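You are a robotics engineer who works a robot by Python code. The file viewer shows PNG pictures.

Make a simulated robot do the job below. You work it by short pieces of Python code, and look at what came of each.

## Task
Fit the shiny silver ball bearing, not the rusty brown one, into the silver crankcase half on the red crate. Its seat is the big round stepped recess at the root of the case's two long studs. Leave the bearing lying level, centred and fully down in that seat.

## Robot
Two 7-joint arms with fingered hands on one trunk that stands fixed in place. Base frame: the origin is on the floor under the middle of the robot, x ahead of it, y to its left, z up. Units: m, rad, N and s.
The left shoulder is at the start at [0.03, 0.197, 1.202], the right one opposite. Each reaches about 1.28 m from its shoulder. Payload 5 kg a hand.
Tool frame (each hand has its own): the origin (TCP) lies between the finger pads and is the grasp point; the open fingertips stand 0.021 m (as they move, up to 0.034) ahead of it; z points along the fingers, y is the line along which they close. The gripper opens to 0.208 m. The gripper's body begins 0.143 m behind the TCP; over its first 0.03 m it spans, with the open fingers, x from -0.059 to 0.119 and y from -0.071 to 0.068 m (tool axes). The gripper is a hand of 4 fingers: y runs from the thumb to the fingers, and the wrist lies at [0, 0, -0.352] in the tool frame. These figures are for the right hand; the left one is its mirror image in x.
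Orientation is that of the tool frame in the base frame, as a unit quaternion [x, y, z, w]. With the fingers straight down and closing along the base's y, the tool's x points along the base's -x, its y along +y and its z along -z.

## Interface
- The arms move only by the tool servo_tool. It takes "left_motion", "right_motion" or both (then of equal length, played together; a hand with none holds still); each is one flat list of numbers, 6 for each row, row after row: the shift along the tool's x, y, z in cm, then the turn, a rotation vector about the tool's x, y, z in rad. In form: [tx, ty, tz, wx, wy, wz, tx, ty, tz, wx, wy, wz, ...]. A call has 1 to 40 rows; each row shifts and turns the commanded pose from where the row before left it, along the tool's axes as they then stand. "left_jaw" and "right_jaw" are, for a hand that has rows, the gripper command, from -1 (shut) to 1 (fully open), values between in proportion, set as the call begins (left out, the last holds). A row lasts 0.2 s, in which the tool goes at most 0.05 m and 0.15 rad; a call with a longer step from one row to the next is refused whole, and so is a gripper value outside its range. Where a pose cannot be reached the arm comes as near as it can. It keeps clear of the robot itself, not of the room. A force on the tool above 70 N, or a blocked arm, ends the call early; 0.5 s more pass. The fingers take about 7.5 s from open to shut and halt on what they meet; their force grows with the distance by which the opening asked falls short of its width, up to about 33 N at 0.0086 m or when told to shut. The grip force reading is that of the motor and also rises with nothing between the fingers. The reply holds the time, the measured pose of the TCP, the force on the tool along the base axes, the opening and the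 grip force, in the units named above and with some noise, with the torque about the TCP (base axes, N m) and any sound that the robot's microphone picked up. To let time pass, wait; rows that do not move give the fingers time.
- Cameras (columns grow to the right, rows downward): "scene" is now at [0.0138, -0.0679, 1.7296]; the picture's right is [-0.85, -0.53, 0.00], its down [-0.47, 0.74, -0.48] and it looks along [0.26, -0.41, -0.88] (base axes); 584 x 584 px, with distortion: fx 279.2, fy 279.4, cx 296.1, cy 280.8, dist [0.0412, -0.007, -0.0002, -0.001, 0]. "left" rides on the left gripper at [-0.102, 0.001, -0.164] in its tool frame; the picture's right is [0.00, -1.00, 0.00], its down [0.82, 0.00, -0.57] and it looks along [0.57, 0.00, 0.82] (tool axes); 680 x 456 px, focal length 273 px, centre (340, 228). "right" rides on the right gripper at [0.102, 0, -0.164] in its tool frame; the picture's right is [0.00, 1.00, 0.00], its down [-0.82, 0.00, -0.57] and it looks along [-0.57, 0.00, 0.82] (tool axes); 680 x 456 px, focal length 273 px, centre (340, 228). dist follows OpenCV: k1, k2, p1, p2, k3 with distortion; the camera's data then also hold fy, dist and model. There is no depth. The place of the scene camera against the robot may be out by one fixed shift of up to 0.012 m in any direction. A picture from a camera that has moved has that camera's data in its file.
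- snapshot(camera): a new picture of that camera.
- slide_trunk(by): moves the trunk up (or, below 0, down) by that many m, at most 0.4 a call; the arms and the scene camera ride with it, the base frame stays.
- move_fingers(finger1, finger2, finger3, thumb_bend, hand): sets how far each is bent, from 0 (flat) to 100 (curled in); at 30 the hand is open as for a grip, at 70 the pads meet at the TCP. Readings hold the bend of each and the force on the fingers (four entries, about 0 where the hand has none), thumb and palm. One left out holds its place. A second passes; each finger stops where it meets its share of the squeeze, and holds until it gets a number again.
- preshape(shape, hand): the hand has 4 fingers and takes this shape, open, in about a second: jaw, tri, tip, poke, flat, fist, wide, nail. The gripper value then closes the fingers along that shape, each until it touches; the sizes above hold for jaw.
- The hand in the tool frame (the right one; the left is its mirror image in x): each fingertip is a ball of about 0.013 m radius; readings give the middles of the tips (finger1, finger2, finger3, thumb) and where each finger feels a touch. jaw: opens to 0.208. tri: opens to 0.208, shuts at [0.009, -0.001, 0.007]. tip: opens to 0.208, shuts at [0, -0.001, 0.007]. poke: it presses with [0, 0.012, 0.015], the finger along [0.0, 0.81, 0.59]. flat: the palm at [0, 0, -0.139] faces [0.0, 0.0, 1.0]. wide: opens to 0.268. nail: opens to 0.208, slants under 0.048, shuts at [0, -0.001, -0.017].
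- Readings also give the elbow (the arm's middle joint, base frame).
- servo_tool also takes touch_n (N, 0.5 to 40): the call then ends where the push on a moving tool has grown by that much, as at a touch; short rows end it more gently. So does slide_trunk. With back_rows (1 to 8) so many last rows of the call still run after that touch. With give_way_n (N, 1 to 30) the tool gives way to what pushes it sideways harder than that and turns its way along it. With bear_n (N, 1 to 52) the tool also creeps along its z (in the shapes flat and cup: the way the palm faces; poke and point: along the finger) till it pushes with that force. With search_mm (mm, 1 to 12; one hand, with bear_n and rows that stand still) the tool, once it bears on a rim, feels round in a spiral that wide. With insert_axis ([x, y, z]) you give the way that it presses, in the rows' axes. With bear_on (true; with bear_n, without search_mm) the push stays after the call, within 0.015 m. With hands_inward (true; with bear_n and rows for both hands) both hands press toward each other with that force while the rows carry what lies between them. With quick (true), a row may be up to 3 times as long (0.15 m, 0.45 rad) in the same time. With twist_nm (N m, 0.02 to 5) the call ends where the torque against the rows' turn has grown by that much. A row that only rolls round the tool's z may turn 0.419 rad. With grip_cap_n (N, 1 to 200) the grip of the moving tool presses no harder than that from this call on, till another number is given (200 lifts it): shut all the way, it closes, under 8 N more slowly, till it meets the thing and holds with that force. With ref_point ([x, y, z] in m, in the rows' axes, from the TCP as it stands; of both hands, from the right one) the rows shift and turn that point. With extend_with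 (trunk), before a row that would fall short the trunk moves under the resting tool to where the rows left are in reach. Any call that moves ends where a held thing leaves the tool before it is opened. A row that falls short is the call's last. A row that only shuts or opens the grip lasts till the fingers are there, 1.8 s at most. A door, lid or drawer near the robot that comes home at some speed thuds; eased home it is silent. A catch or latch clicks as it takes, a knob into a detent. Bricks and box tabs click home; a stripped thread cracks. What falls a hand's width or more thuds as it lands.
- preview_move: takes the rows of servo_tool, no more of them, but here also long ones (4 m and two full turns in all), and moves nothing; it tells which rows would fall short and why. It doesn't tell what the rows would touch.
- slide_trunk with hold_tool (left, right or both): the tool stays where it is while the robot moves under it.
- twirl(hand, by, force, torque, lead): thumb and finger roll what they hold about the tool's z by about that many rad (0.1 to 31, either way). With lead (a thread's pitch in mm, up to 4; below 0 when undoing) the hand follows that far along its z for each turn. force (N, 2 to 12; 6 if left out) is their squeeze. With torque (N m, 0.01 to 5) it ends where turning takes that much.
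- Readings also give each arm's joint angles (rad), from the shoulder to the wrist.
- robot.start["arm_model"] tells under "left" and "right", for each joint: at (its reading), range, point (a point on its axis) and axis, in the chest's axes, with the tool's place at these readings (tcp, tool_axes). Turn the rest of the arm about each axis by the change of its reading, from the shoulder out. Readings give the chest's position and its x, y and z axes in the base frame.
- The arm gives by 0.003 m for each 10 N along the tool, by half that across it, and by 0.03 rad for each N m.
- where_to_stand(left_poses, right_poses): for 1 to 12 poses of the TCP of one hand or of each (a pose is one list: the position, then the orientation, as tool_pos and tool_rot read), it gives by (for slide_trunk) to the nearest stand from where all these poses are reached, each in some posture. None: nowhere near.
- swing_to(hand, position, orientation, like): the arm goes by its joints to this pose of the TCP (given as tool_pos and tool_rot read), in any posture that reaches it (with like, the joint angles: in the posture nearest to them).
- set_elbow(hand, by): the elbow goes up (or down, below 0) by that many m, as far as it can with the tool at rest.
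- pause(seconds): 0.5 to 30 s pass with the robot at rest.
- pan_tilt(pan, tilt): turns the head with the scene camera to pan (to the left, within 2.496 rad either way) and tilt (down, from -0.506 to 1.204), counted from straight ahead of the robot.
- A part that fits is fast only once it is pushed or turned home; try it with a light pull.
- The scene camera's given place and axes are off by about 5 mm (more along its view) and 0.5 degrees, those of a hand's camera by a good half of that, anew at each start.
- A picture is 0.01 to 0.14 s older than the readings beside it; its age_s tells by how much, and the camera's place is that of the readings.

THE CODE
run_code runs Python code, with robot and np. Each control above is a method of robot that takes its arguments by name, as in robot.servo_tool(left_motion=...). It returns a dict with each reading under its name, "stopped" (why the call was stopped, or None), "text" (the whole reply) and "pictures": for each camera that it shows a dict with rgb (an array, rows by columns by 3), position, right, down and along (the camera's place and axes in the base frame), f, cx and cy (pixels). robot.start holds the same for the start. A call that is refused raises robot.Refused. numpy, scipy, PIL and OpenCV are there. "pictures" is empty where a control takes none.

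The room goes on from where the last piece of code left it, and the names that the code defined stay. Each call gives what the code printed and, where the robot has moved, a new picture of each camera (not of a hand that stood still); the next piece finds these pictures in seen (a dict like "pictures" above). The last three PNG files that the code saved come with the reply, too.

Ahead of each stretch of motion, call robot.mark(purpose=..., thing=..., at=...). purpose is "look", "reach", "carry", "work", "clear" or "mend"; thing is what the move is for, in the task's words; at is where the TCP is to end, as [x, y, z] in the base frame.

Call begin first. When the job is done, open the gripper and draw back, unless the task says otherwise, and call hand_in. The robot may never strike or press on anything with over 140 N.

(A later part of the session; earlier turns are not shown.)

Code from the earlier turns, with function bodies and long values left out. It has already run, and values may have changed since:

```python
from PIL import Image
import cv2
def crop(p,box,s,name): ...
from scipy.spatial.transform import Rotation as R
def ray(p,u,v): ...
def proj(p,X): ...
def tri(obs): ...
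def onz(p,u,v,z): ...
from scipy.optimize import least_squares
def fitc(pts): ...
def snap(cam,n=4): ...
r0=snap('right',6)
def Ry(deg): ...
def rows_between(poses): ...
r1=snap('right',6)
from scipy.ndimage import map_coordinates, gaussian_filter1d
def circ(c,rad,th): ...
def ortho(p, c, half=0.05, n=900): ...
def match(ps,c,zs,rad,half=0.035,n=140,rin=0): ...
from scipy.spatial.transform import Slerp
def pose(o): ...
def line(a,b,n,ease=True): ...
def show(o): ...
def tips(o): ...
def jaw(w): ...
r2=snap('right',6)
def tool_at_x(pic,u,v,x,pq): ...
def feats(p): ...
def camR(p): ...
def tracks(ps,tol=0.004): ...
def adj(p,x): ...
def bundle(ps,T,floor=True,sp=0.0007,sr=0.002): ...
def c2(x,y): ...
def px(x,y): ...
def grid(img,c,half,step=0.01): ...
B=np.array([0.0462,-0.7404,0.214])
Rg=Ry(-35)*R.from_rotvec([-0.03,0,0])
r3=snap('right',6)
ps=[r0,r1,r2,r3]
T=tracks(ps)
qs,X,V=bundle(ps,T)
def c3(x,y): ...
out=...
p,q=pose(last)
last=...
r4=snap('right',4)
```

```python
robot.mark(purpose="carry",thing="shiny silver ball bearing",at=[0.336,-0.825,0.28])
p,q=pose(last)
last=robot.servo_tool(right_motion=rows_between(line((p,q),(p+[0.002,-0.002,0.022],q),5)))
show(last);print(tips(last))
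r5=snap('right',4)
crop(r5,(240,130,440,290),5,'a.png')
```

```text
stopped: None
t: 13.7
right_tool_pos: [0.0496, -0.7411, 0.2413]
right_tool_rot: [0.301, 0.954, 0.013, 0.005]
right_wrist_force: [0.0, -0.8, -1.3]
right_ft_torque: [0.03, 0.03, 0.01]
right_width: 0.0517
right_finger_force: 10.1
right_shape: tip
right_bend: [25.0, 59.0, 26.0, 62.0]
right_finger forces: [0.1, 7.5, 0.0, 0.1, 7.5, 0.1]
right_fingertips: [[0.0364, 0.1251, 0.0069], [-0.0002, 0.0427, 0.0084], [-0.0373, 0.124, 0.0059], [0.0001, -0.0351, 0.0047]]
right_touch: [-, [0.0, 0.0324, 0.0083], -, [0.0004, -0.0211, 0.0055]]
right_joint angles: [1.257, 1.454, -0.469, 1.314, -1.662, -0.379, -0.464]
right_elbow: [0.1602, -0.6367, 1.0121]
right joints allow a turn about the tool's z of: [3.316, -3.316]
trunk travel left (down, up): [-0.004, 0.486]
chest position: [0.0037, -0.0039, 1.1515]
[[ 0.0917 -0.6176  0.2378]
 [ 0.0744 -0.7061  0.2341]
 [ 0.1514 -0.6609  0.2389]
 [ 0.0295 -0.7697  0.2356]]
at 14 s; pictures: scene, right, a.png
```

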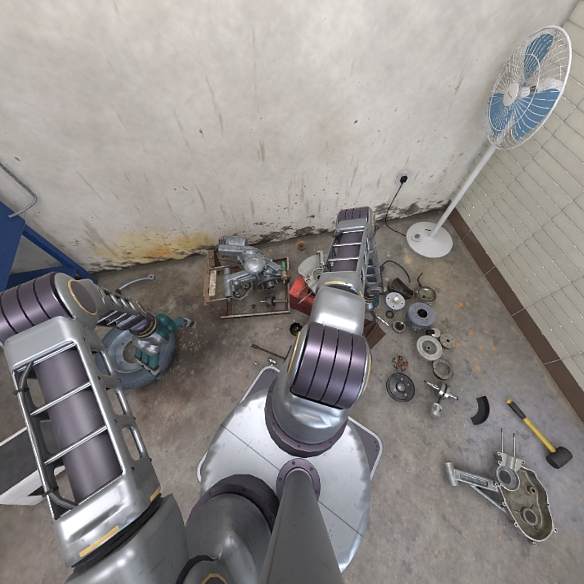

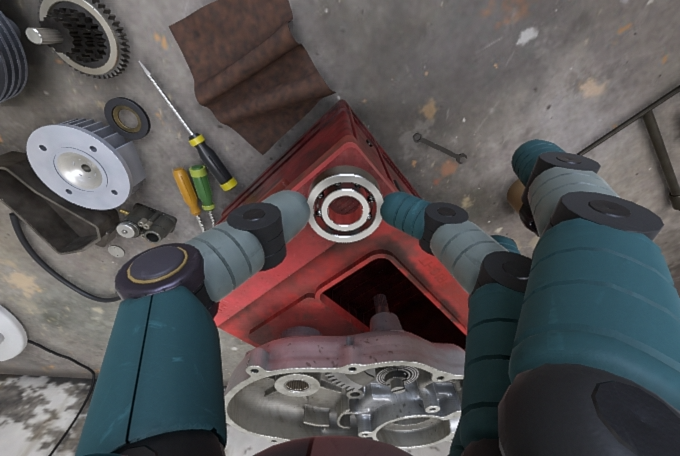

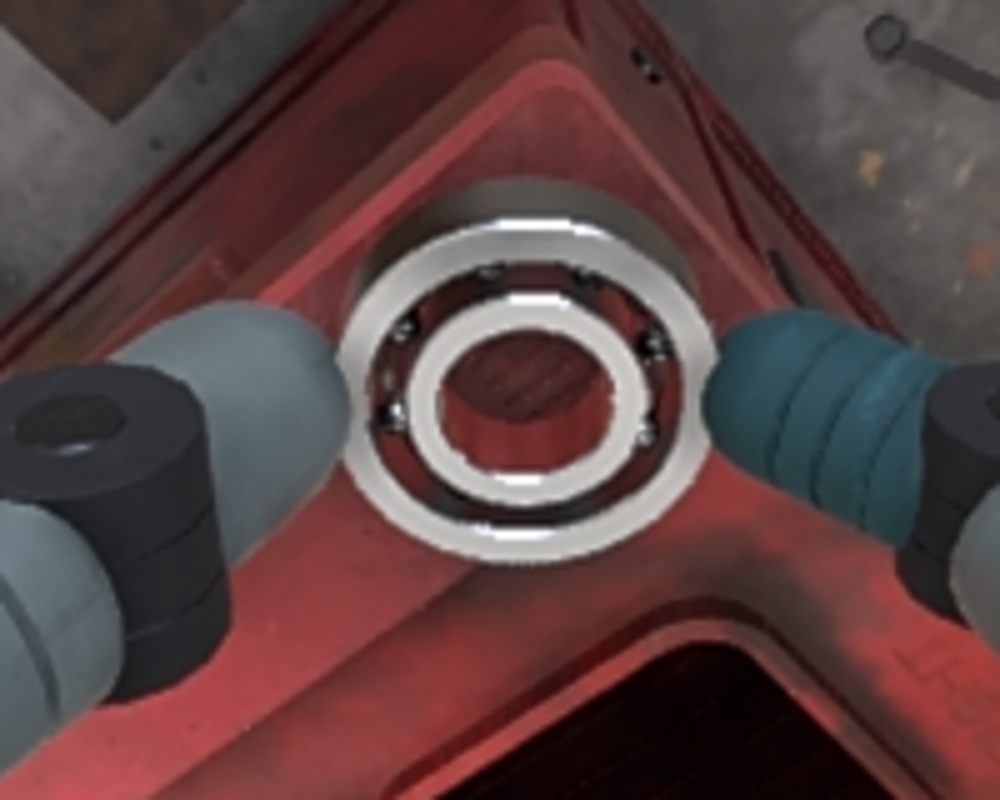

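```python
def bez(Ps,qa,qb,n):
    t=np.linspace(0,1,400)[:,None];Ps=[np.array(a) for a in Ps]
    C=(1-t)**3*Ps[0]+3*t*(1-t)**2*Ps[1]+3*t*t*(1-t)*Ps[2]+t**3*Ps[3]
    sarc=np.r_[0,np.cumsum(np.linalg.norm(np.diff(C,axis=0),axis=1))];sarc/=sarc[-1]
    k=np.linspace(0,1,n+1);k=np.clip(0.3*k+0.7*(3*k**2-2*k**3),0,1)
    sl=Slerp([0,1],R.concatenate([qa,qb]))
    return [(np.array([np.interp(a,sarc,C[:,i]) for i in range(3)]),sl(a)) for a in k]
p,q=pose(last)
path=bez([p,[0.055,-0.742,0.36],[0.24,-0.80,0.36],[0.336,-0.827,0.335]],q,Ry(-12),18)
rows=rows_between(path);print(robot.preview_move(right_motion=rows)['text'])
last=robot.servo_tool(right_motion=rows)
show(last);print(tips(last))
r6=snap('right',6)
crop(r6,(240,90,480,290),5,'a.png')
```

```text
every row is in reach
right fingertips at the last pose, as now bent (base frame): [[0.325, -0.698, 0.328], [0.344, -0.786, 0.326], [0.397, -0.713, 0.328], [0.328, -0.861, 0.329]]
stopped: None
t: 17.8
right_tool_pos: [0.3362, -0.825, 0.333]
right_tool_rot: [0.105, 0.994, 0.0, -0.002]
right_wrist_force: [-0.3, -1.2, -2.2]
right_ft_torque: [-0.01, -0.02, -0.01]
right_width: 0.0515
right_finger_force: 10.5
right_shape: tip
right_bend: [25.0, 59.0, 26.0, 62.0]
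right_finger forces: [0.1, 7.8, 0.1, 0.0, 7.6, 0.0]
right_fingertips: [[0.0364, 0.1251, 0.0069], [-0.0002, 0.0427, 0.0084], [-0.0373, 0.124, 0.0059], [0.0001, -0.0351, 0.0047]]
right_touch: [-, [0.0004, 0.0325, 0.0081], -, [-0.0006, -0.0212, 0.0057]]
right_joint angles: [0.813, 1.475, -0.791, 1.073, -2.042, -0.614, 0.061]
right_elbow: [0.3382, -0.5492, 1.0429]
right joints allow a turn about the tool's z of: [2.967, -3.491]
trunk travel left (down, up): [-0.004, 0.486]
chest position: [0.0051, -0.0041, 1.1487]
[[ 0.3267 -0.6951  0.3262]
 [ 0.3453 -0.7833  0.3246]
 [ 0.3986 -0.7115  0.3269]
 [ 0.3287 -0.8593  0.3283]]
at 18 s; pictures: scene, right, a.png
```

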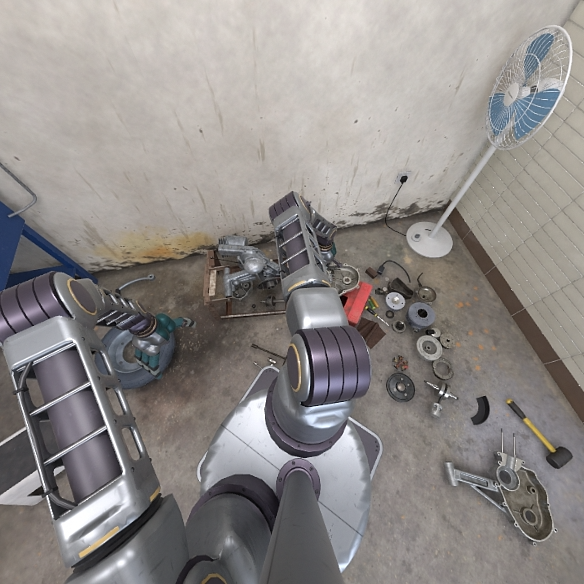

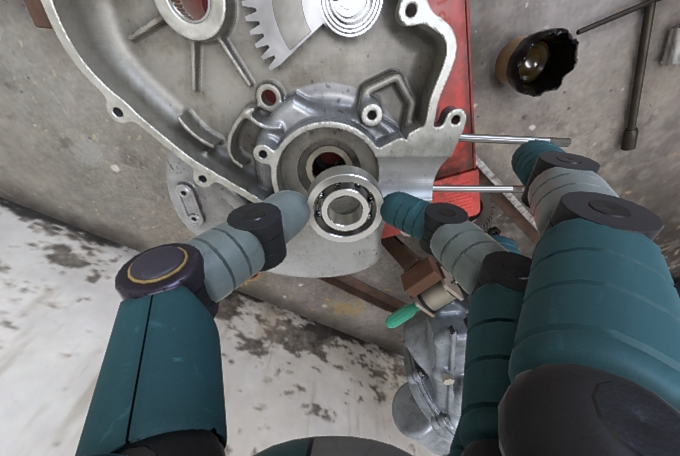

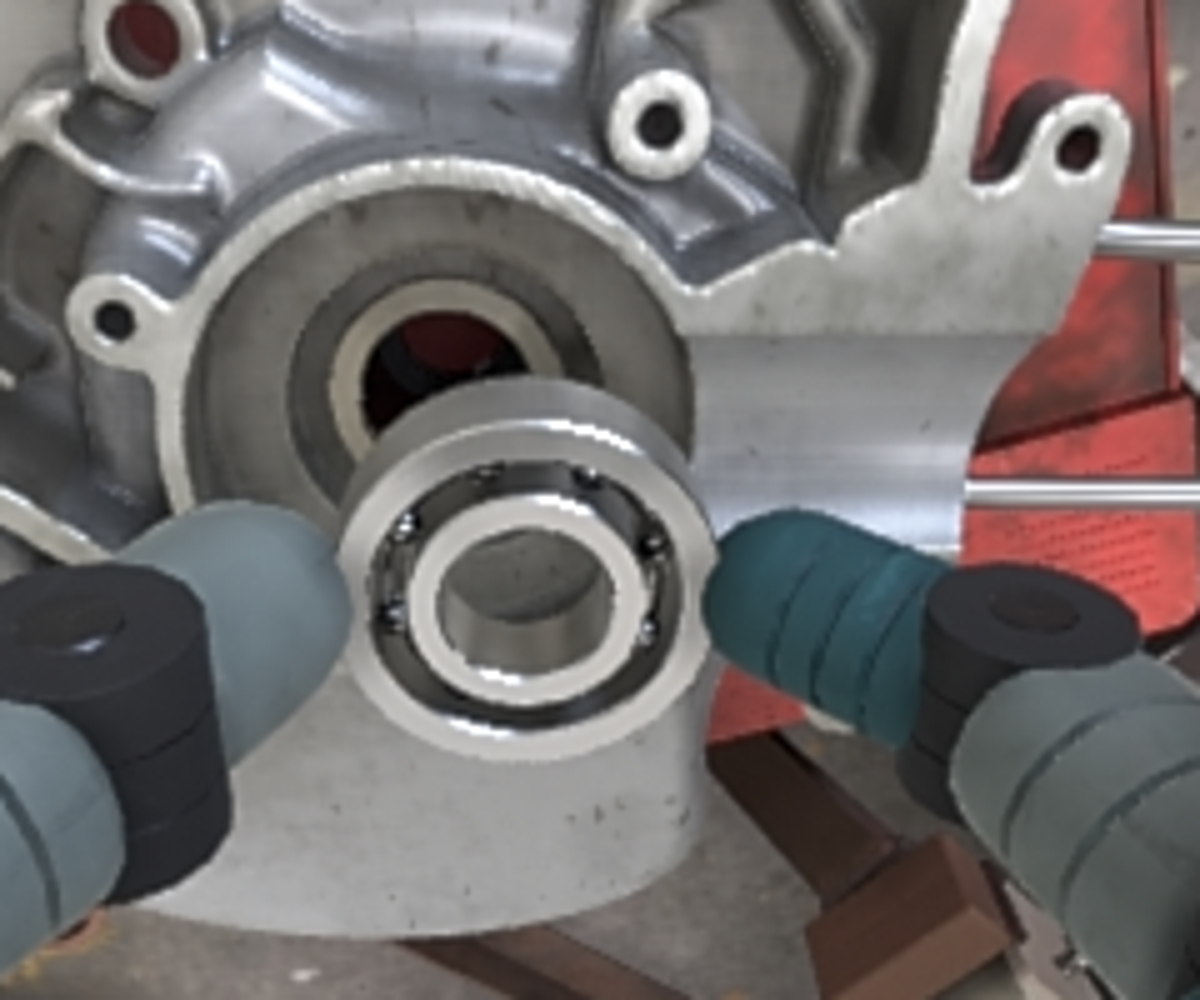

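```python
def dark(p,u,v,rad=3):
    g=p['rgb'].astype(float).mean(2)
    for _ in range(3):
        ys,xs=np.mgrid[int(v)-8:int(v)+9,int(u)-8:int(u)+9];m=np.hypot(xs+.5-u,ys+.5-v)<rad
        a=g[ys,xs];w=np.clip(np.percentile(a[m],70)-a,0,None)*m
        u,v=(w*(xs+.5)).sum()/w.sum(),(w*(ys+.5)).sum()/w.sum()
    return u,v
ps=[r0,r1,r2,r3,r5,r6];T=tracks(ps);print(len(T),sum(any(a[0]==5 for a in t) for t in T))
T=[t for t in T if not (any(a[0]>=4 and 300<a[1]<390 and 160<a[2]<250 for a in t))]
man=[[(0,270.3,292),(2,226.3,387.1),(5,*dark(r6,263,154.2,6))],[(0,323.3,287.4),(2,299.3,382.7),(5,*dark(r6,372,115,7))],[(0,360,294),(2,349.6,389.4),(5,*dark(r6,455.6,119.8,7))],[(0,343.1,262.4),(5,*dark(r6,412,9.5,7))],[(0,267.4,315.1),(2,226.3,409),(5,*dark(r6,203,180,6))]]
qs,X,V=bundle(ps,T+man*4)
print(X[-5:]);q6=qs[5]
for t,x in zip(man,X[-5:]): print([ (proj(qs[i],x)[0]-[u,v]).round(2) for i,u,v in t])
def c6(x,y): return 240+x/5,90+y/5
S6={'rim':([(192,480),(184,410),(200,335),(245,265),(320,210),(440,186),(550,208),(630,262),(680,335),(694,400)],(0.273,0.275,0.277)),
'edge2':([(320,488),(293,430),(288,380),(310,320),(360,273),(445,252),(530,275),(585,325),(604,380)],(0.252,0.254,0.256,0.258)),
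'ring':([(350,450),(330,390),(345,335),(385,295),(445,279),(510,297),(550,335),(563,370)],(0.244,0.246,0.248,0.25,0.252)),
'hole':([(375,432),(362,390),(375,347),(405,320),(445,310),(490,322),(520,350),(528,372)],(0.244,0.246,0.248,0.25,0.252))}
for k,(v,zs) in S6.items():
    for z in zs: print(k,z,*fitc([onz(q6,*c6(*a),z) for a in v]))
p,q=pose(last)
out=[(530,418),(420,445),(355,520),(375,680),(440,742),(525,764),(615,745),(685,680),(700,520),(640,447)]
for z in (0.324,0.326,0.328):
    cc,e=fitc([onz(q6,*c6(*a),z) for a in out]);print(z,cc,e,q.inv().apply(np.r_[cc[:2],z]-p))
print('stud',tri([(qs[0],411,302),(q6,570,143)]))
```

```text
3279 460
mount [-0.0001 -0.0007  0.0055  0.0059  0.0017 -0.002 ] 
per view [[ 0.0005  0.0002 -0.0007  0.      0.0003 -0.0006]
 [-0.0005 -0.0008 -0.0002  0.0003  0.0014  0.    ]
 [ 0.0004  0.0008  0.0007 -0.0008  0.0002  0.0001]
 [ 0.0004  0.0003  0.0002  0.0014  0.0001 -0.0001]
 [-0.0006 -0.0002 -0.0003  0.0005 -0.0006 -0.0001]
 [-0.0001 -0.0002  0.0006 -0.0005 -0.001   0.0003]] 
med err 0.044506636626579166 floor 613 -8.021134043205914e-05
[[ 0.3014 -0.8824  0.2745]
 [ 0.2901 -0.7903  0.2745]
 [ 0.3069 -0.7279  0.2743]
 [ 0.2337 -0.7573  0.2745]
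 [ 0.2976 -0.8856  0.3172]]
[array([0.04, 0.06]), array([-0.08, -0.06]), array([ 0.04, -0.03])]
[array([0.2 , 0.01]), array([-0.19, -0.01]), array([-0.13,  0.04])]
[array([-0.2 ,  0.06]), array([ 0.23, -0.07]), array([ 0.09, -0.08])]
[array([0.01, 0.  ]), array([-0.03,  0.  ])]
[array([-5.07, -4.27]), array([-17.03,  16.55]), array([39.52, -7.87])]
rim 0.273 [ 0.3355 -0.8354  0.0448] 0.00047527304959466
rim 0.275 [ 0.3347 -0.8351  0.0444] 0.00047097596816415843
rim 0.277 [ 0.3338 -0.8348  0.044 ] 0.0004666788870122743
edge2 0.252 [ 0.3372 -0.8355  0.0299] 0.0003080383971096959
edge2 0.254 [ 0.3364 -0.8353  0.0297] 0.0003054948051221529
edge2 0.256 [ 0.3356 -0.835   0.0294] 0.0003029512131187198
edge2 0.258 [ 0.3348 -0.8348  0.0292] 0.0003004076211403882
ring 0.244 [ 0.3375 -0.8357  0.0227] 0.00014519277100248987
ring 0.246 [ 0.3368 -0.8355  0.0226] 0.0001440321916352516
ring 0.248 [ 0.336  -0.8352  0.0224] 0.00014287161227834536
ring 0.25 [ 0.3352 -0.835   0.0222] 0.00014171103290672865
ring 0.252 [ 0.3344 -0.8347  0.022 ] 0.0001405504535363436
hole 0.244 [ 0.337  -0.8359  0.0164] 0.00016450426256369236
hole 0.246 [ 0.3362 -0.8356  0.0162] 0.00016318931926243702
hole 0.248 [ 0.3354 -0.8353  0.0161] 0.00016187437597498314
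hole 0.25 [ 0.3346 -0.8351  0.016 ] 0.00016055943267194797
hole 0.252 [ 0.3339 -0.8348  0.0158] 0.0001592444893888413
0.324 [ 0.3396 -0.8216  0.0281] 0.0015411680445511985 [-0.0027  0.004   0.009 ]
0.326 [ 0.3384 -0.8214  0.0278] 0.0015230587468159536 [-0.0015  0.004   0.007 ]
0.328 [ 0.3373 -0.8212  0.0274] 0.0015049494488621785 [-0.0003  0.004   0.005 ]
stud (array([ 0.3521, -0.6267,  0.2557]), [0.0023, 0.0023])
at 18 s; pictures: none, as the robot has not moved
```

```python
SEAT=np.array([0.335,-0.835]);ch=Ry(-12).apply([0,1,0])
Rp=Ry(-12)*R.from_rotvec([np.radians(11),0,0])
bt=np.array([-0.001,0.004,0.013])
xy=SEAT+0.0015*ch[:2]-Rp.apply(bt)[:2];print(xy)
robot.mark(purpose="carry",thing="shiny silver ball bearing",at=[float(xy[0]),float(xy[1]),0.288])
last=robot.servo_tool(right_motion=rows_between(line(pose(last),([*xy,0.305],Rp),11)),right_jaw=jaw(0.045),touch_n=5)
show(last);print(tips(last))
r7=snap('right',6)
crop(r7,(240,90,480,290),5,'a.png')
```

```text
[ 0.334  -0.8347]
stopped: None
t: 20.5
right_tool_pos: [0.334, -0.8372, 0.3049]
right_tool_rot: [0.104, 0.99, -0.095, -0.01]
right_wrist_force: [-0.3, 0.2, -2.3]
right_ft_torque: [-0.02, 0.02, -0.02]
right_width: 0.0515
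right_finger_force: 10.4
right_shape: tip
right_bend: [25.0, 59.0, 26.0, 62.0]
right_finger forces: [0.0, 8.0, 0.0, 0.0, 7.6, 0.0]
right_fingertips: [[0.0364, 0.1251, 0.0069], [-0.0002, 0.0427, 0.0084], [-0.0373, 0.124, 0.0059], [0.0001, -0.0351, 0.0047]]
right_touch: [-, [-0.0003, 0.0318, 0.008], -, [-0.0006, -0.0213, 0.0058]]
right_joint angles: [0.766, 1.508, -0.749, 1.148, -1.951, -0.337, -0.012]
right_elbow: [0.3546, -0.5268, 1.0301]
right joints allow a turn about the tool's z of: [2.967, -3.491]
trunk travel left (down, up): [-0.004, 0.486]
chest position: [0.0052, -0.004, 1.1487]
[[ 0.3236 -0.7108  0.2743]
 [ 0.3426 -0.7978  0.2885]
 [ 0.3955 -0.727   0.2755]
 [ 0.3266 -0.8718  0.307 ]]
at 21 s; pictures: scene, right, a.png
```

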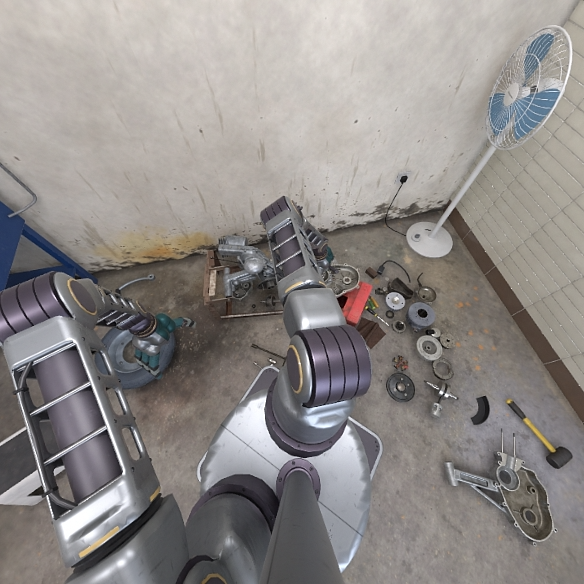

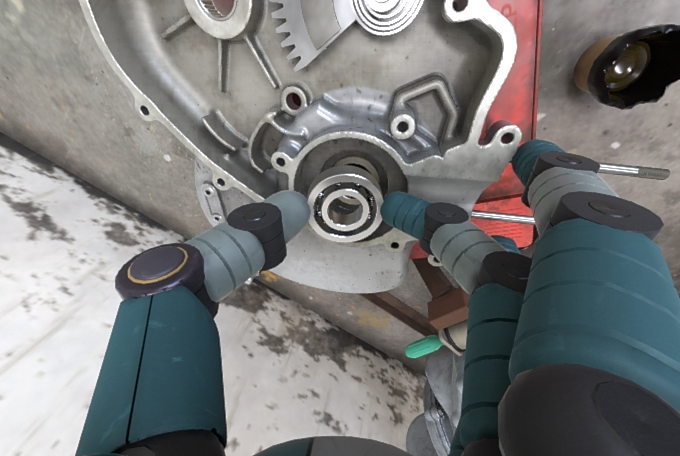

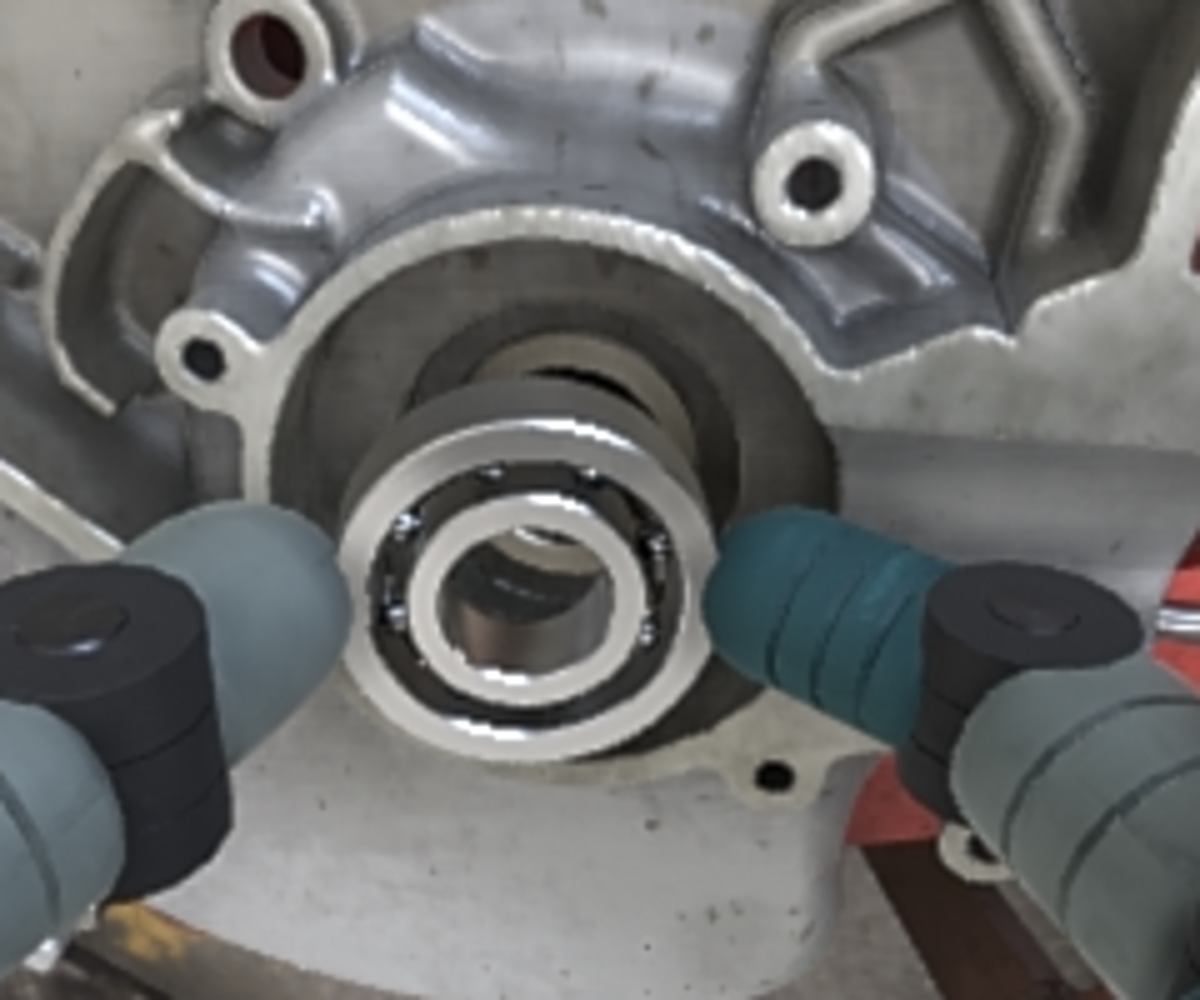

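```python
last=robot.move_fingers(finger1=0,finger3=0,hand='right')
show(last);print(tips(last))
r8=snap('right',6)
crop(r8,(240,90,480,290),5,'a.png')
LM=X[-5:-1].copy()
MOUNT=np.array([-0.0001,-0.0007,0.0055,0.0059,0.0017,-0.002])
def locate(pic,LM=LM):
    q=adj(pic,MOUNT);uv=proj(q,LM);ok=[i for i,a in enumerate(uv) if 10<a[0]<670 and 10<a[1]<446]
    ob=np.array([dark(pic,*uv[i],7.5) for i in ok]);print('landmark miss px',(ob-uv[ok]).round(2).tolist())
    f=lambda x:np.r_[((proj(adj(q,x),LM[ok])-ob)/0.2).ravel(),x[:3]/0.001,x[3:]/0.002]
    x=least_squares(f,np.zeros(6),x_scale=0.001).x;print('camera fix',x);return adj(q,x)
q8=locate(r8);p,q=pose(last)
def onplane(pic,u,v,P0,n):
    o,d=ray(pic,u,v);return o+d*((P0-o)@n)/(d@n)
out=[(530,418),(420,447),(352,525),(378,695),(440,745),(525,764),(615,745),(678,690),(703,525),(640,447)]
for zt in (0.004,0.006,0.008):
    pts=np.array([q.inv().apply(onplane(q8,*c6(*a),p+q.apply([0,0,zt]),q.apply([0,0,1]))-p) for a in out]);cc,e=fitc(pts)
    print(zt,cc,e,p+q.apply([cc[0],cc[1],zt+0.007]))
```

```text
stopped: None
t: 21.5
right_tool_pos: [0.3342, -0.8372, 0.3051]
right_tool_rot: [0.104, 0.99, -0.095, -0.01]
right_wrist_force: [0.2, -0.4, -2.7]
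right_mean force: [-0.07, 0.06, -1.69]
right_ft_torque: [-0.02, -0.03, -0.01]
right_width: 0.1652
right_finger_force: 7.8
right_shape: fingers
right_bend: [15.0, 59.0, 15.0, 62.0]
right_finger forces: [0.0, 7.9, 0.0, 0.0, 7.5, 0.0]
right_fingertips: [[0.0365, 0.1417, -0.0038], [-0.0002, 0.0427, 0.0084], [-0.0378, 0.141, -0.0032], [0.0001, -0.0351, 0.0047]]
right_touch: [-, [-0.0005, 0.0314, 0.0078], -, [-0.0003, -0.0223, 0.0058]]
right_joint angles: [0.766, 1.506, -0.749, 1.148, -1.951, -0.337, -0.012]
right_elbow: [0.355, -0.532, 1.0286]
trunk travel left (down, up): [-0.004, 0.486]
chest position: [0.0052, -0.004, 1.1487]
[[ 0.3276 -0.6928  0.2819]
 [ 0.3428 -0.7978  0.2887]
 [ 0.4001 -0.7091  0.2814]
 [ 0.3268 -0.8718  0.3072]]
landmark miss px [[-0.9, -0.53], [-1.28, -0.81], [-2.13, -0.62]]
camera fix [ 0.0005  0.0006 -0.0007 -0.0001  0.0013  0.0005]
0.004 [0.0007 0.0048 0.0274] 0.0008609415285908625 [ 0.3341 -0.8345  0.2934]
0.006 [-0.0005  0.0048  0.0278] 0.0008714065268209462 [ 0.3352 -0.8351  0.2914]
0.008 [-0.0017  0.0049  0.0281] 0.0008818714391241635 [ 0.3363 -0.8357  0.2894]
at 22 s; pictures: scene, right, a.png
```

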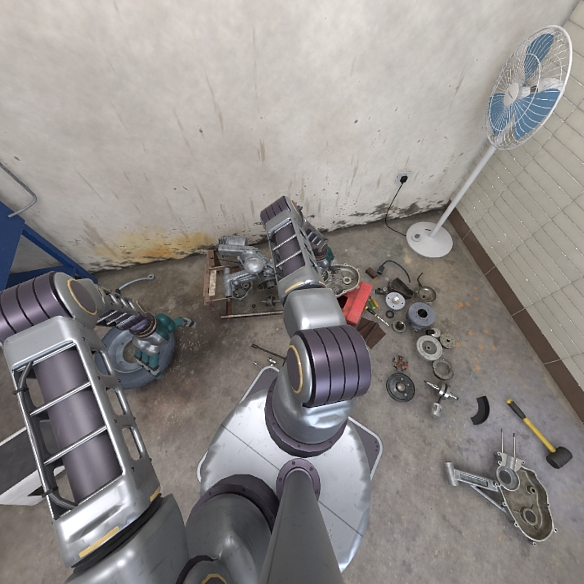

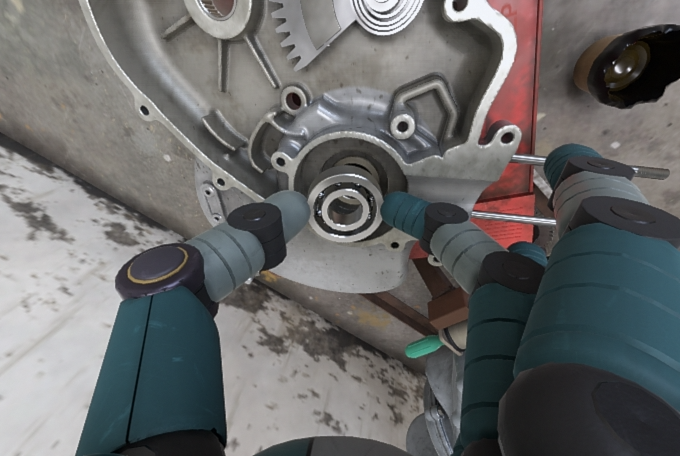

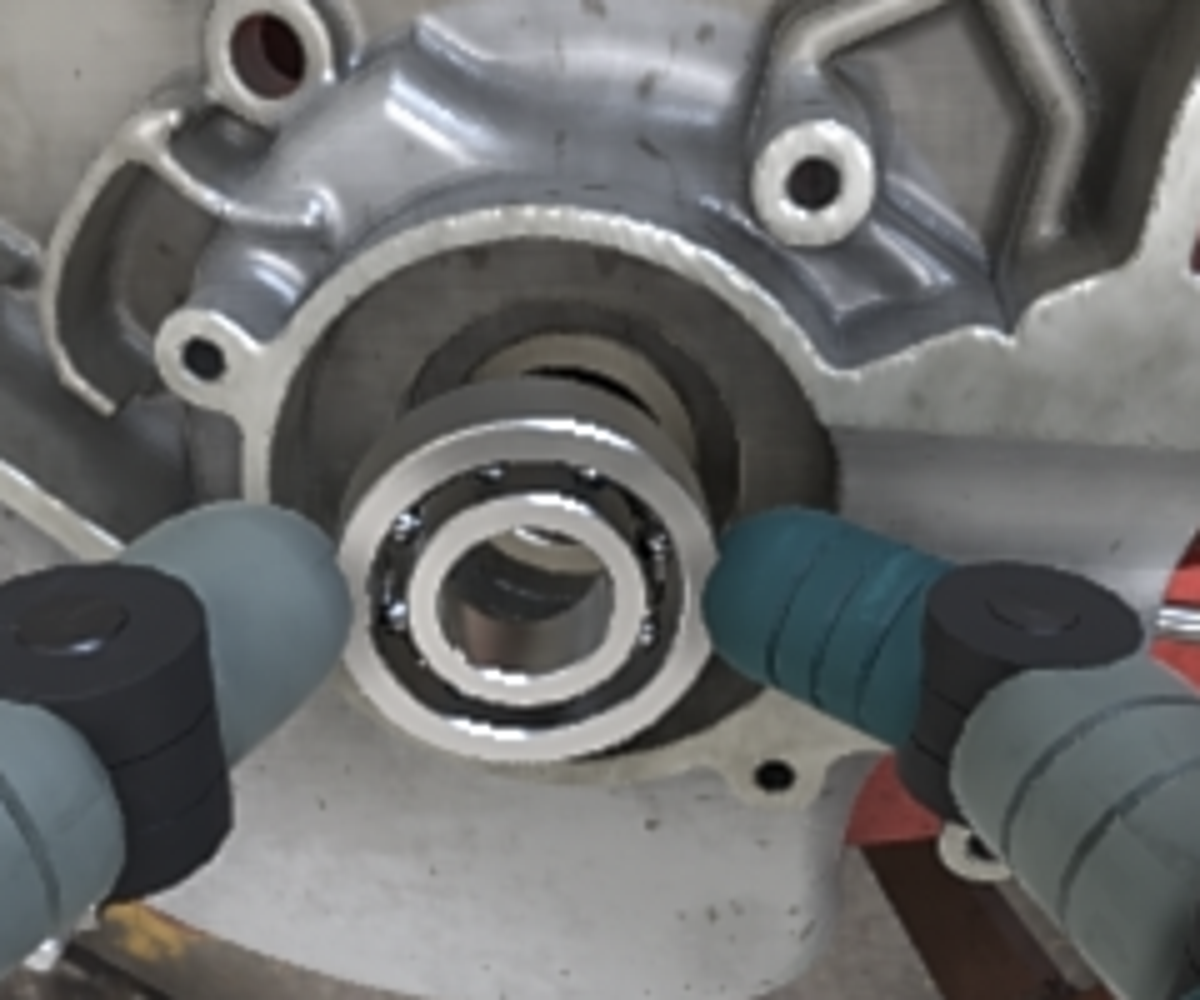

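```python
last=robot.move_fingers(finger1=0,finger3=0,hand='right')
print(last['right_bend'],tips(last))
if last['right_bend'][0]<10:
    p,q=pose(last)
    last=robot.servo_tool(right_motion=rows_between(line((p,q),(p+0.0012*ch+[0,0,-0.017],q),9)),touch_n=3)
show(last);print(tips(last))
r9=snap('right',6)
crop(r9,(240,110,480,310),5,'a.png')
q9=locate(r9);p,q=pose(last)
for zt in (0.006,):
    pts=np.array([q.inv().apply(onplane(q9,*c6(*a),p+q.apply([0,0,zt]),q.apply([0,0,1]))-p) for a in out]);cc,e=fitc(pts)
    print(zt,cc,e,p+q.apply([cc[0],cc[1],zt+0.007]))
```

```text
[6.0, 59.0, 6.0, 62.0] [[ 0.33   -0.6786  0.2882]
 [ 0.3428 -0.7977  0.2887]
 [ 0.4027 -0.6948  0.2877]
 [ 0.3268 -0.8717  0.3072]]
stopped: stopped in row 9 (right hand): the force on the tool changed by as much as was asked; the commanded pose now lies on the row's line, as far along as the tool got
t: 24.9
right_tool_pos: [0.3344, -0.8351, 0.2903]
right_tool_rot: [0.104, 0.99, -0.095, -0.01]
right_wrist_force: [-0.2, -0.4, -1.9]
right_ft_torque: [0.0, 0.0, 0.01]
right_width: 0.1817
right_finger_force: 8.7
right_shape: fingers
right_bend: [5.0, 59.0, 5.0, 62.0]
right_finger forces: [0.0, 8.9, 0.0, 0.1, 8.1, 0.0]
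right_fingertips: [[0.0375, 0.1568, -0.0142], [-0.0002, 0.0427, 0.0084], [-0.037, 0.157, -0.0144], [0.0001, -0.0351, 0.0047]]
right_touch: [-, [0.0002, 0.0328, 0.0082], -, [-0.0005, -0.0221, 0.006]]
right_joint angles: [0.773, 1.543, -0.763, 1.105, -1.951, -0.346, 0.016]
right_elbow: [0.3535, -0.5279, 1.013]
right joints allow a turn about the tool's z of: [2.967, -3.491]
trunk travel left (down, up): [-0.004, 0.486]
chest position: [0.0051, -0.004, 1.1487]
stopped in row 9 (right hand): the force on the tool changed by as much as was asked; the commanded pose now lies on the row's line, as far along as the tool got
[[ 0.3303 -0.6741  0.2744]
 [ 0.343  -0.7957  0.2739]
 [ 0.4032 -0.6893  0.2746]
 [ 0.327  -0.8697  0.2924]]
landmark miss px [[-1.17, -0.93], [-0.4, -1.52], [0.03, -1.53]]
camera fix [ 0.0003  0.0005  0.0009 -0.0003  0.0008  0.0008]
0.006 [-0.0014  0.0035  0.0278] 0.0008679133313369072 [ 0.336  -0.8345  0.2769]
at 25 s; pictures: scene, right, a.png
```

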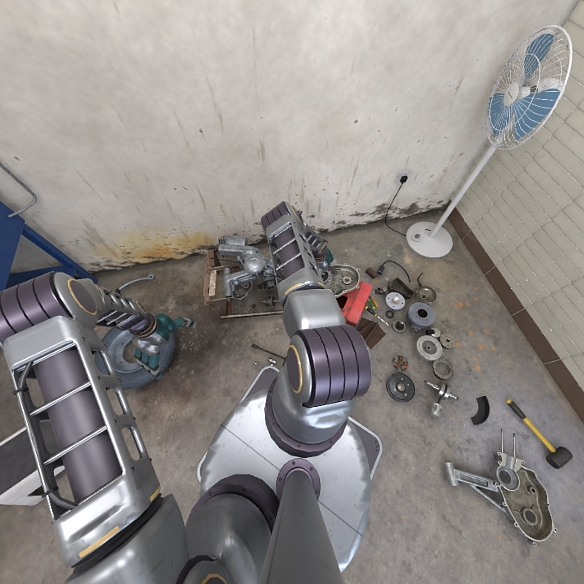

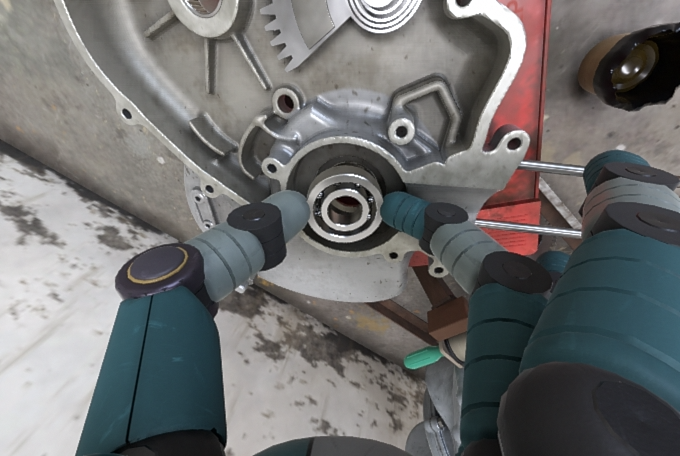

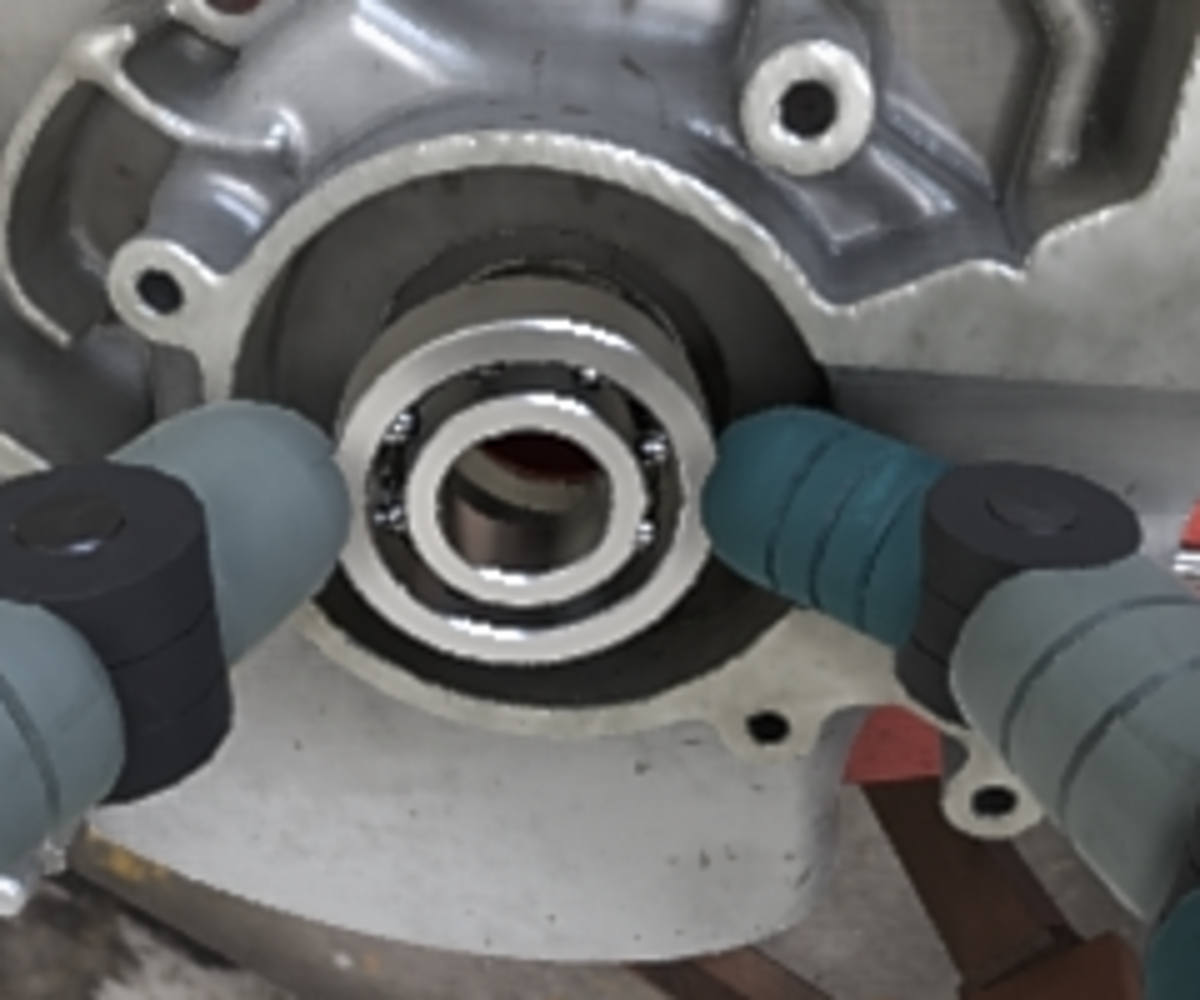

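```python
last=robot.move_fingers(finger2=57,thumb_bend=58,hand='right')
show(last);print(tips(last))
r10=snap('right',8)
crop(r10,(270,120,430,280),6.5,'a.png')
q10=locate(r10)
```

```text
stopped: None
t: 25.9
right_tool_pos: [0.3338, -0.8368, 0.2919]
right_tool_rot: [0.104, 0.99, -0.095, -0.01]
right_wrist_force: [0.1, -2.4, 3.4]
right_mean force: [-0.37, -1.15, 0.58]
right_ft_torque: [0.1, -0.02, 0.03]
right_width: 0.2006
right_finger_force: 1.5
right_shape: fingers
right_bend: [0.0, 57.0, 0.0, 57.0]
right_finger forces: [0.0, 3.3, 0.1, 0.0, 0.0, 0.0]
right_fingertips: [[0.037, 0.1629, -0.02], [-0.0001, 0.0462, 0.0063], [-0.0371, 0.1625, -0.0205], [-0.0001, -0.0476, 0.0052]]
right_touch: [-, [0.001, 0.0521, 0.0175], -, -]
right_joint angles: [0.773, 1.543, -0.763, 1.105, -1.953, -0.347, 0.014]
right_elbow: [0.3535, -0.5279, 1.013]
trunk travel left (down, up): [-0.004, 0.486]
chest position: [0.005, -0.0037, 1.1488]
[[ 0.3316 -0.669   0.2806]
 [ 0.3431 -0.7936  0.2769]
 [ 0.4041 -0.6846  0.2811]
 [ 0.324  -0.8835  0.2958]]
landmark miss px [[0.63, -0.46], [0.83, -1.25], [0.54, -1.53]]
camera fix [-0.0006  0.0007 -0.0001  0.0003 -0.      0.0026]
at 26 s; pictures: scene, right, a.png
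```

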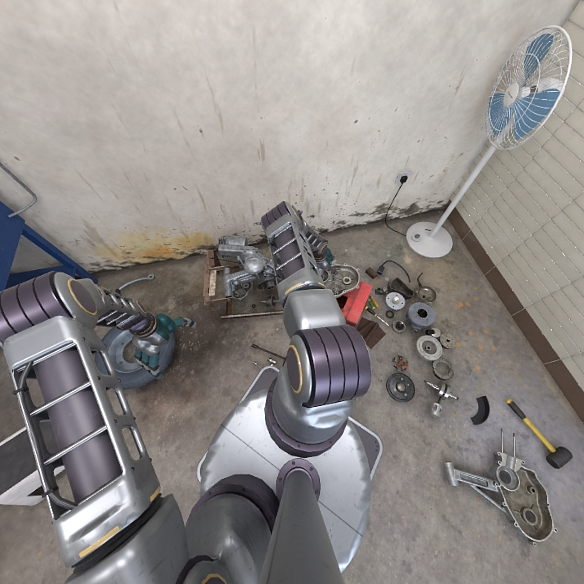

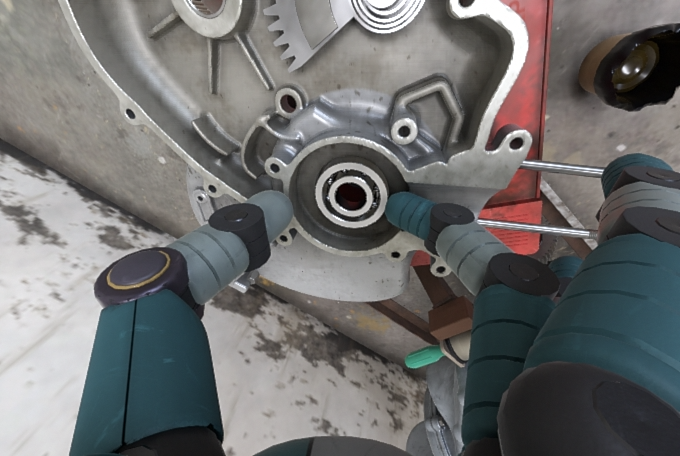

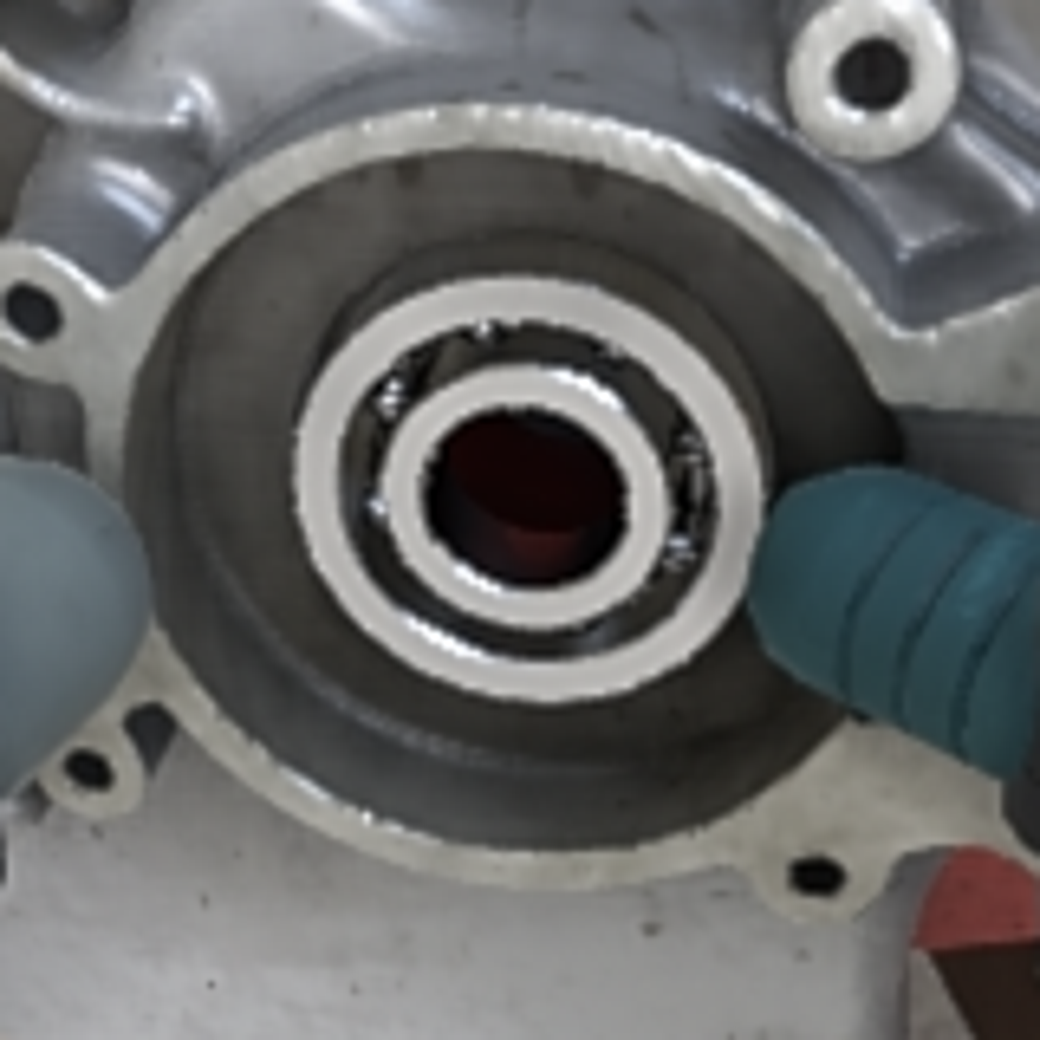

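```python
def edges(pic,c,r0_,sign,w=0.0018,n=72):
    g=pic['rgb'].astype(float)[...,1];th=np.linspace(0,2*np.pi,n,endpoint=False);rr=np.linspace(r0_-w,r0_+w,41);out=[];rad=[]
    for t in th:
        uv=proj(pic,np.stack([c[0]+rr*np.cos(t),c[1]+rr*np.sin(t),np.full_like(rr,c[2])],1))
        a=sign*gaussian_filter1d(map_coordinates(g,[uv[:,1]-.5,uv[:,0]-.5],order=3),2,order=1);i=a.argmax()
        if 2<i<38: out.append(uv[i]);rad.append(rr[i])
    return np.array(out)
rings=[(0.0281,-1),(0.0225,1),(0.0170,-1),(0.0122,1)]
RR=[]
for r_,sg in rings:
    res=[]
    for j in (2,3):
        e=edges(qs[j],[0.0472,-0.7398,0.2145],r_,sg,0.0022);pts=np.array([onz(qs[j],*a,0.2145) for a in e])[:,:2]
        o=least_squares(lambda x:np.linalg.norm(pts-x[:2],axis=1)-x[2],[0.047,-0.74,r_],loss='cauchy',f_scale=0.0002);res.append(o.x)
    print(res);RR.append(np.mean(res,0)[2])
def fitpose(pic,c0):
    E=[edges(pic,c0,r_,sg,0.0022) for r_,(_,sg) in zip(RR,rings)]
    def f(x):
        n=np.array([x[3],x[4],1]);n/=np.linalg.norm(n)
        return np.concatenate([[np.linalg.norm(onplane(pic,*a,x[:3],n)-x[:3])-r_ for a in e] for e,r_ in zip(E,RR)])
    o=least_squares(f,[*c0,0,0],loss='cauchy',f_scale=0.0002,x_scale=[.001,.001,.001,.03,.03])
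    print('top centre',o.x[:3],'tilt deg',np.degrees(o.x[3:]),'res',np.median(np.abs(o.fun)));return o.x
print(onz(q10,270+527/6.5,120+497/6.5,0.264))
x10=fitpose(q10,onz(q10,270+527/6.5,120+497/6.5,0.264))
def overlay(pic,box,s,name):
    im=np.array(Image.fromarray((255*(pic['rgb']/255.)**0.65).astype(np.uint8)).crop(box).resize((int((box[2]-box[0])*s),int((box[3]-box[1])*s)),Image.BICUBIC))
    th=np.linspace(0,2*np.pi,60)
    for z,r_,col in [(0.2745,0.0445,(255,255,0)),(0.257,0.0293,(0,255,0)),(0.264,0.0281,(255,0,0)),(0.264,0.0122,(255,0,0))]:
        for u,v in proj(pic,circ([*SEAT,z],r_,th)): cv2.circle(im,(int((u-box[0])*s),int((v-box[1])*s)),2,col,-1)
    Image.fromarray(im).save(name)
overlay(q10,(280,130,420,265),7.5,'a.png')
```

```text
[array([ 0.0484, -0.7398,  0.0284]), array([ 0.0486, -0.7399,  0.0284])]
[array([ 0.0483, -0.7398,  0.0226]), array([ 0.0486, -0.74  ,  0.0228])]
[array([ 0.0484, -0.7398,  0.0175]), array([ 0.0487, -0.74  ,  0.0173])]
[array([ 0.0484, -0.7398,  0.0124]), array([ 0.0487, -0.74  ,  0.0126])]
[ 0.3353 -0.8339  0.264 ]
top centre [ 0.3365 -0.8347  0.2629] tilt deg [-0.5271  0.1457] res 0.00017306259545604892
at 26 s; pictures: a.png
```

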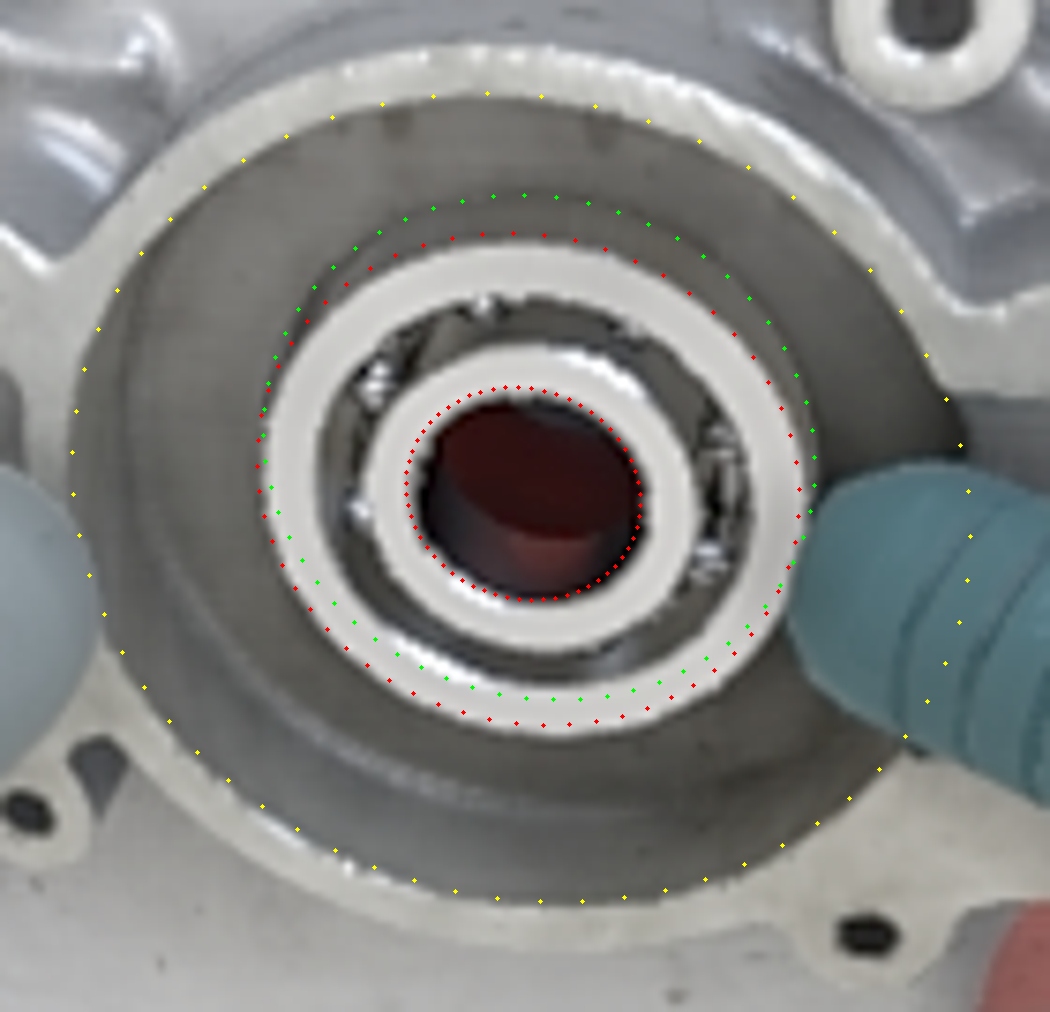

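```python
c=[0.35,-0.92,0.2745]
Image.fromarray(np.hstack([grid(ortho(p_,c,0.12,600),c,0.12,0.04) for p_ in (qs[0],q10)])).save('a.png')
s10=snap('scene',8);crop(s10,(290,220,390,330),9,'b.png')
crop(r10,(170,150,310,310),6,'c.png')
```

```text
at 26 s; pictures: a.png, b.png, c.png
```

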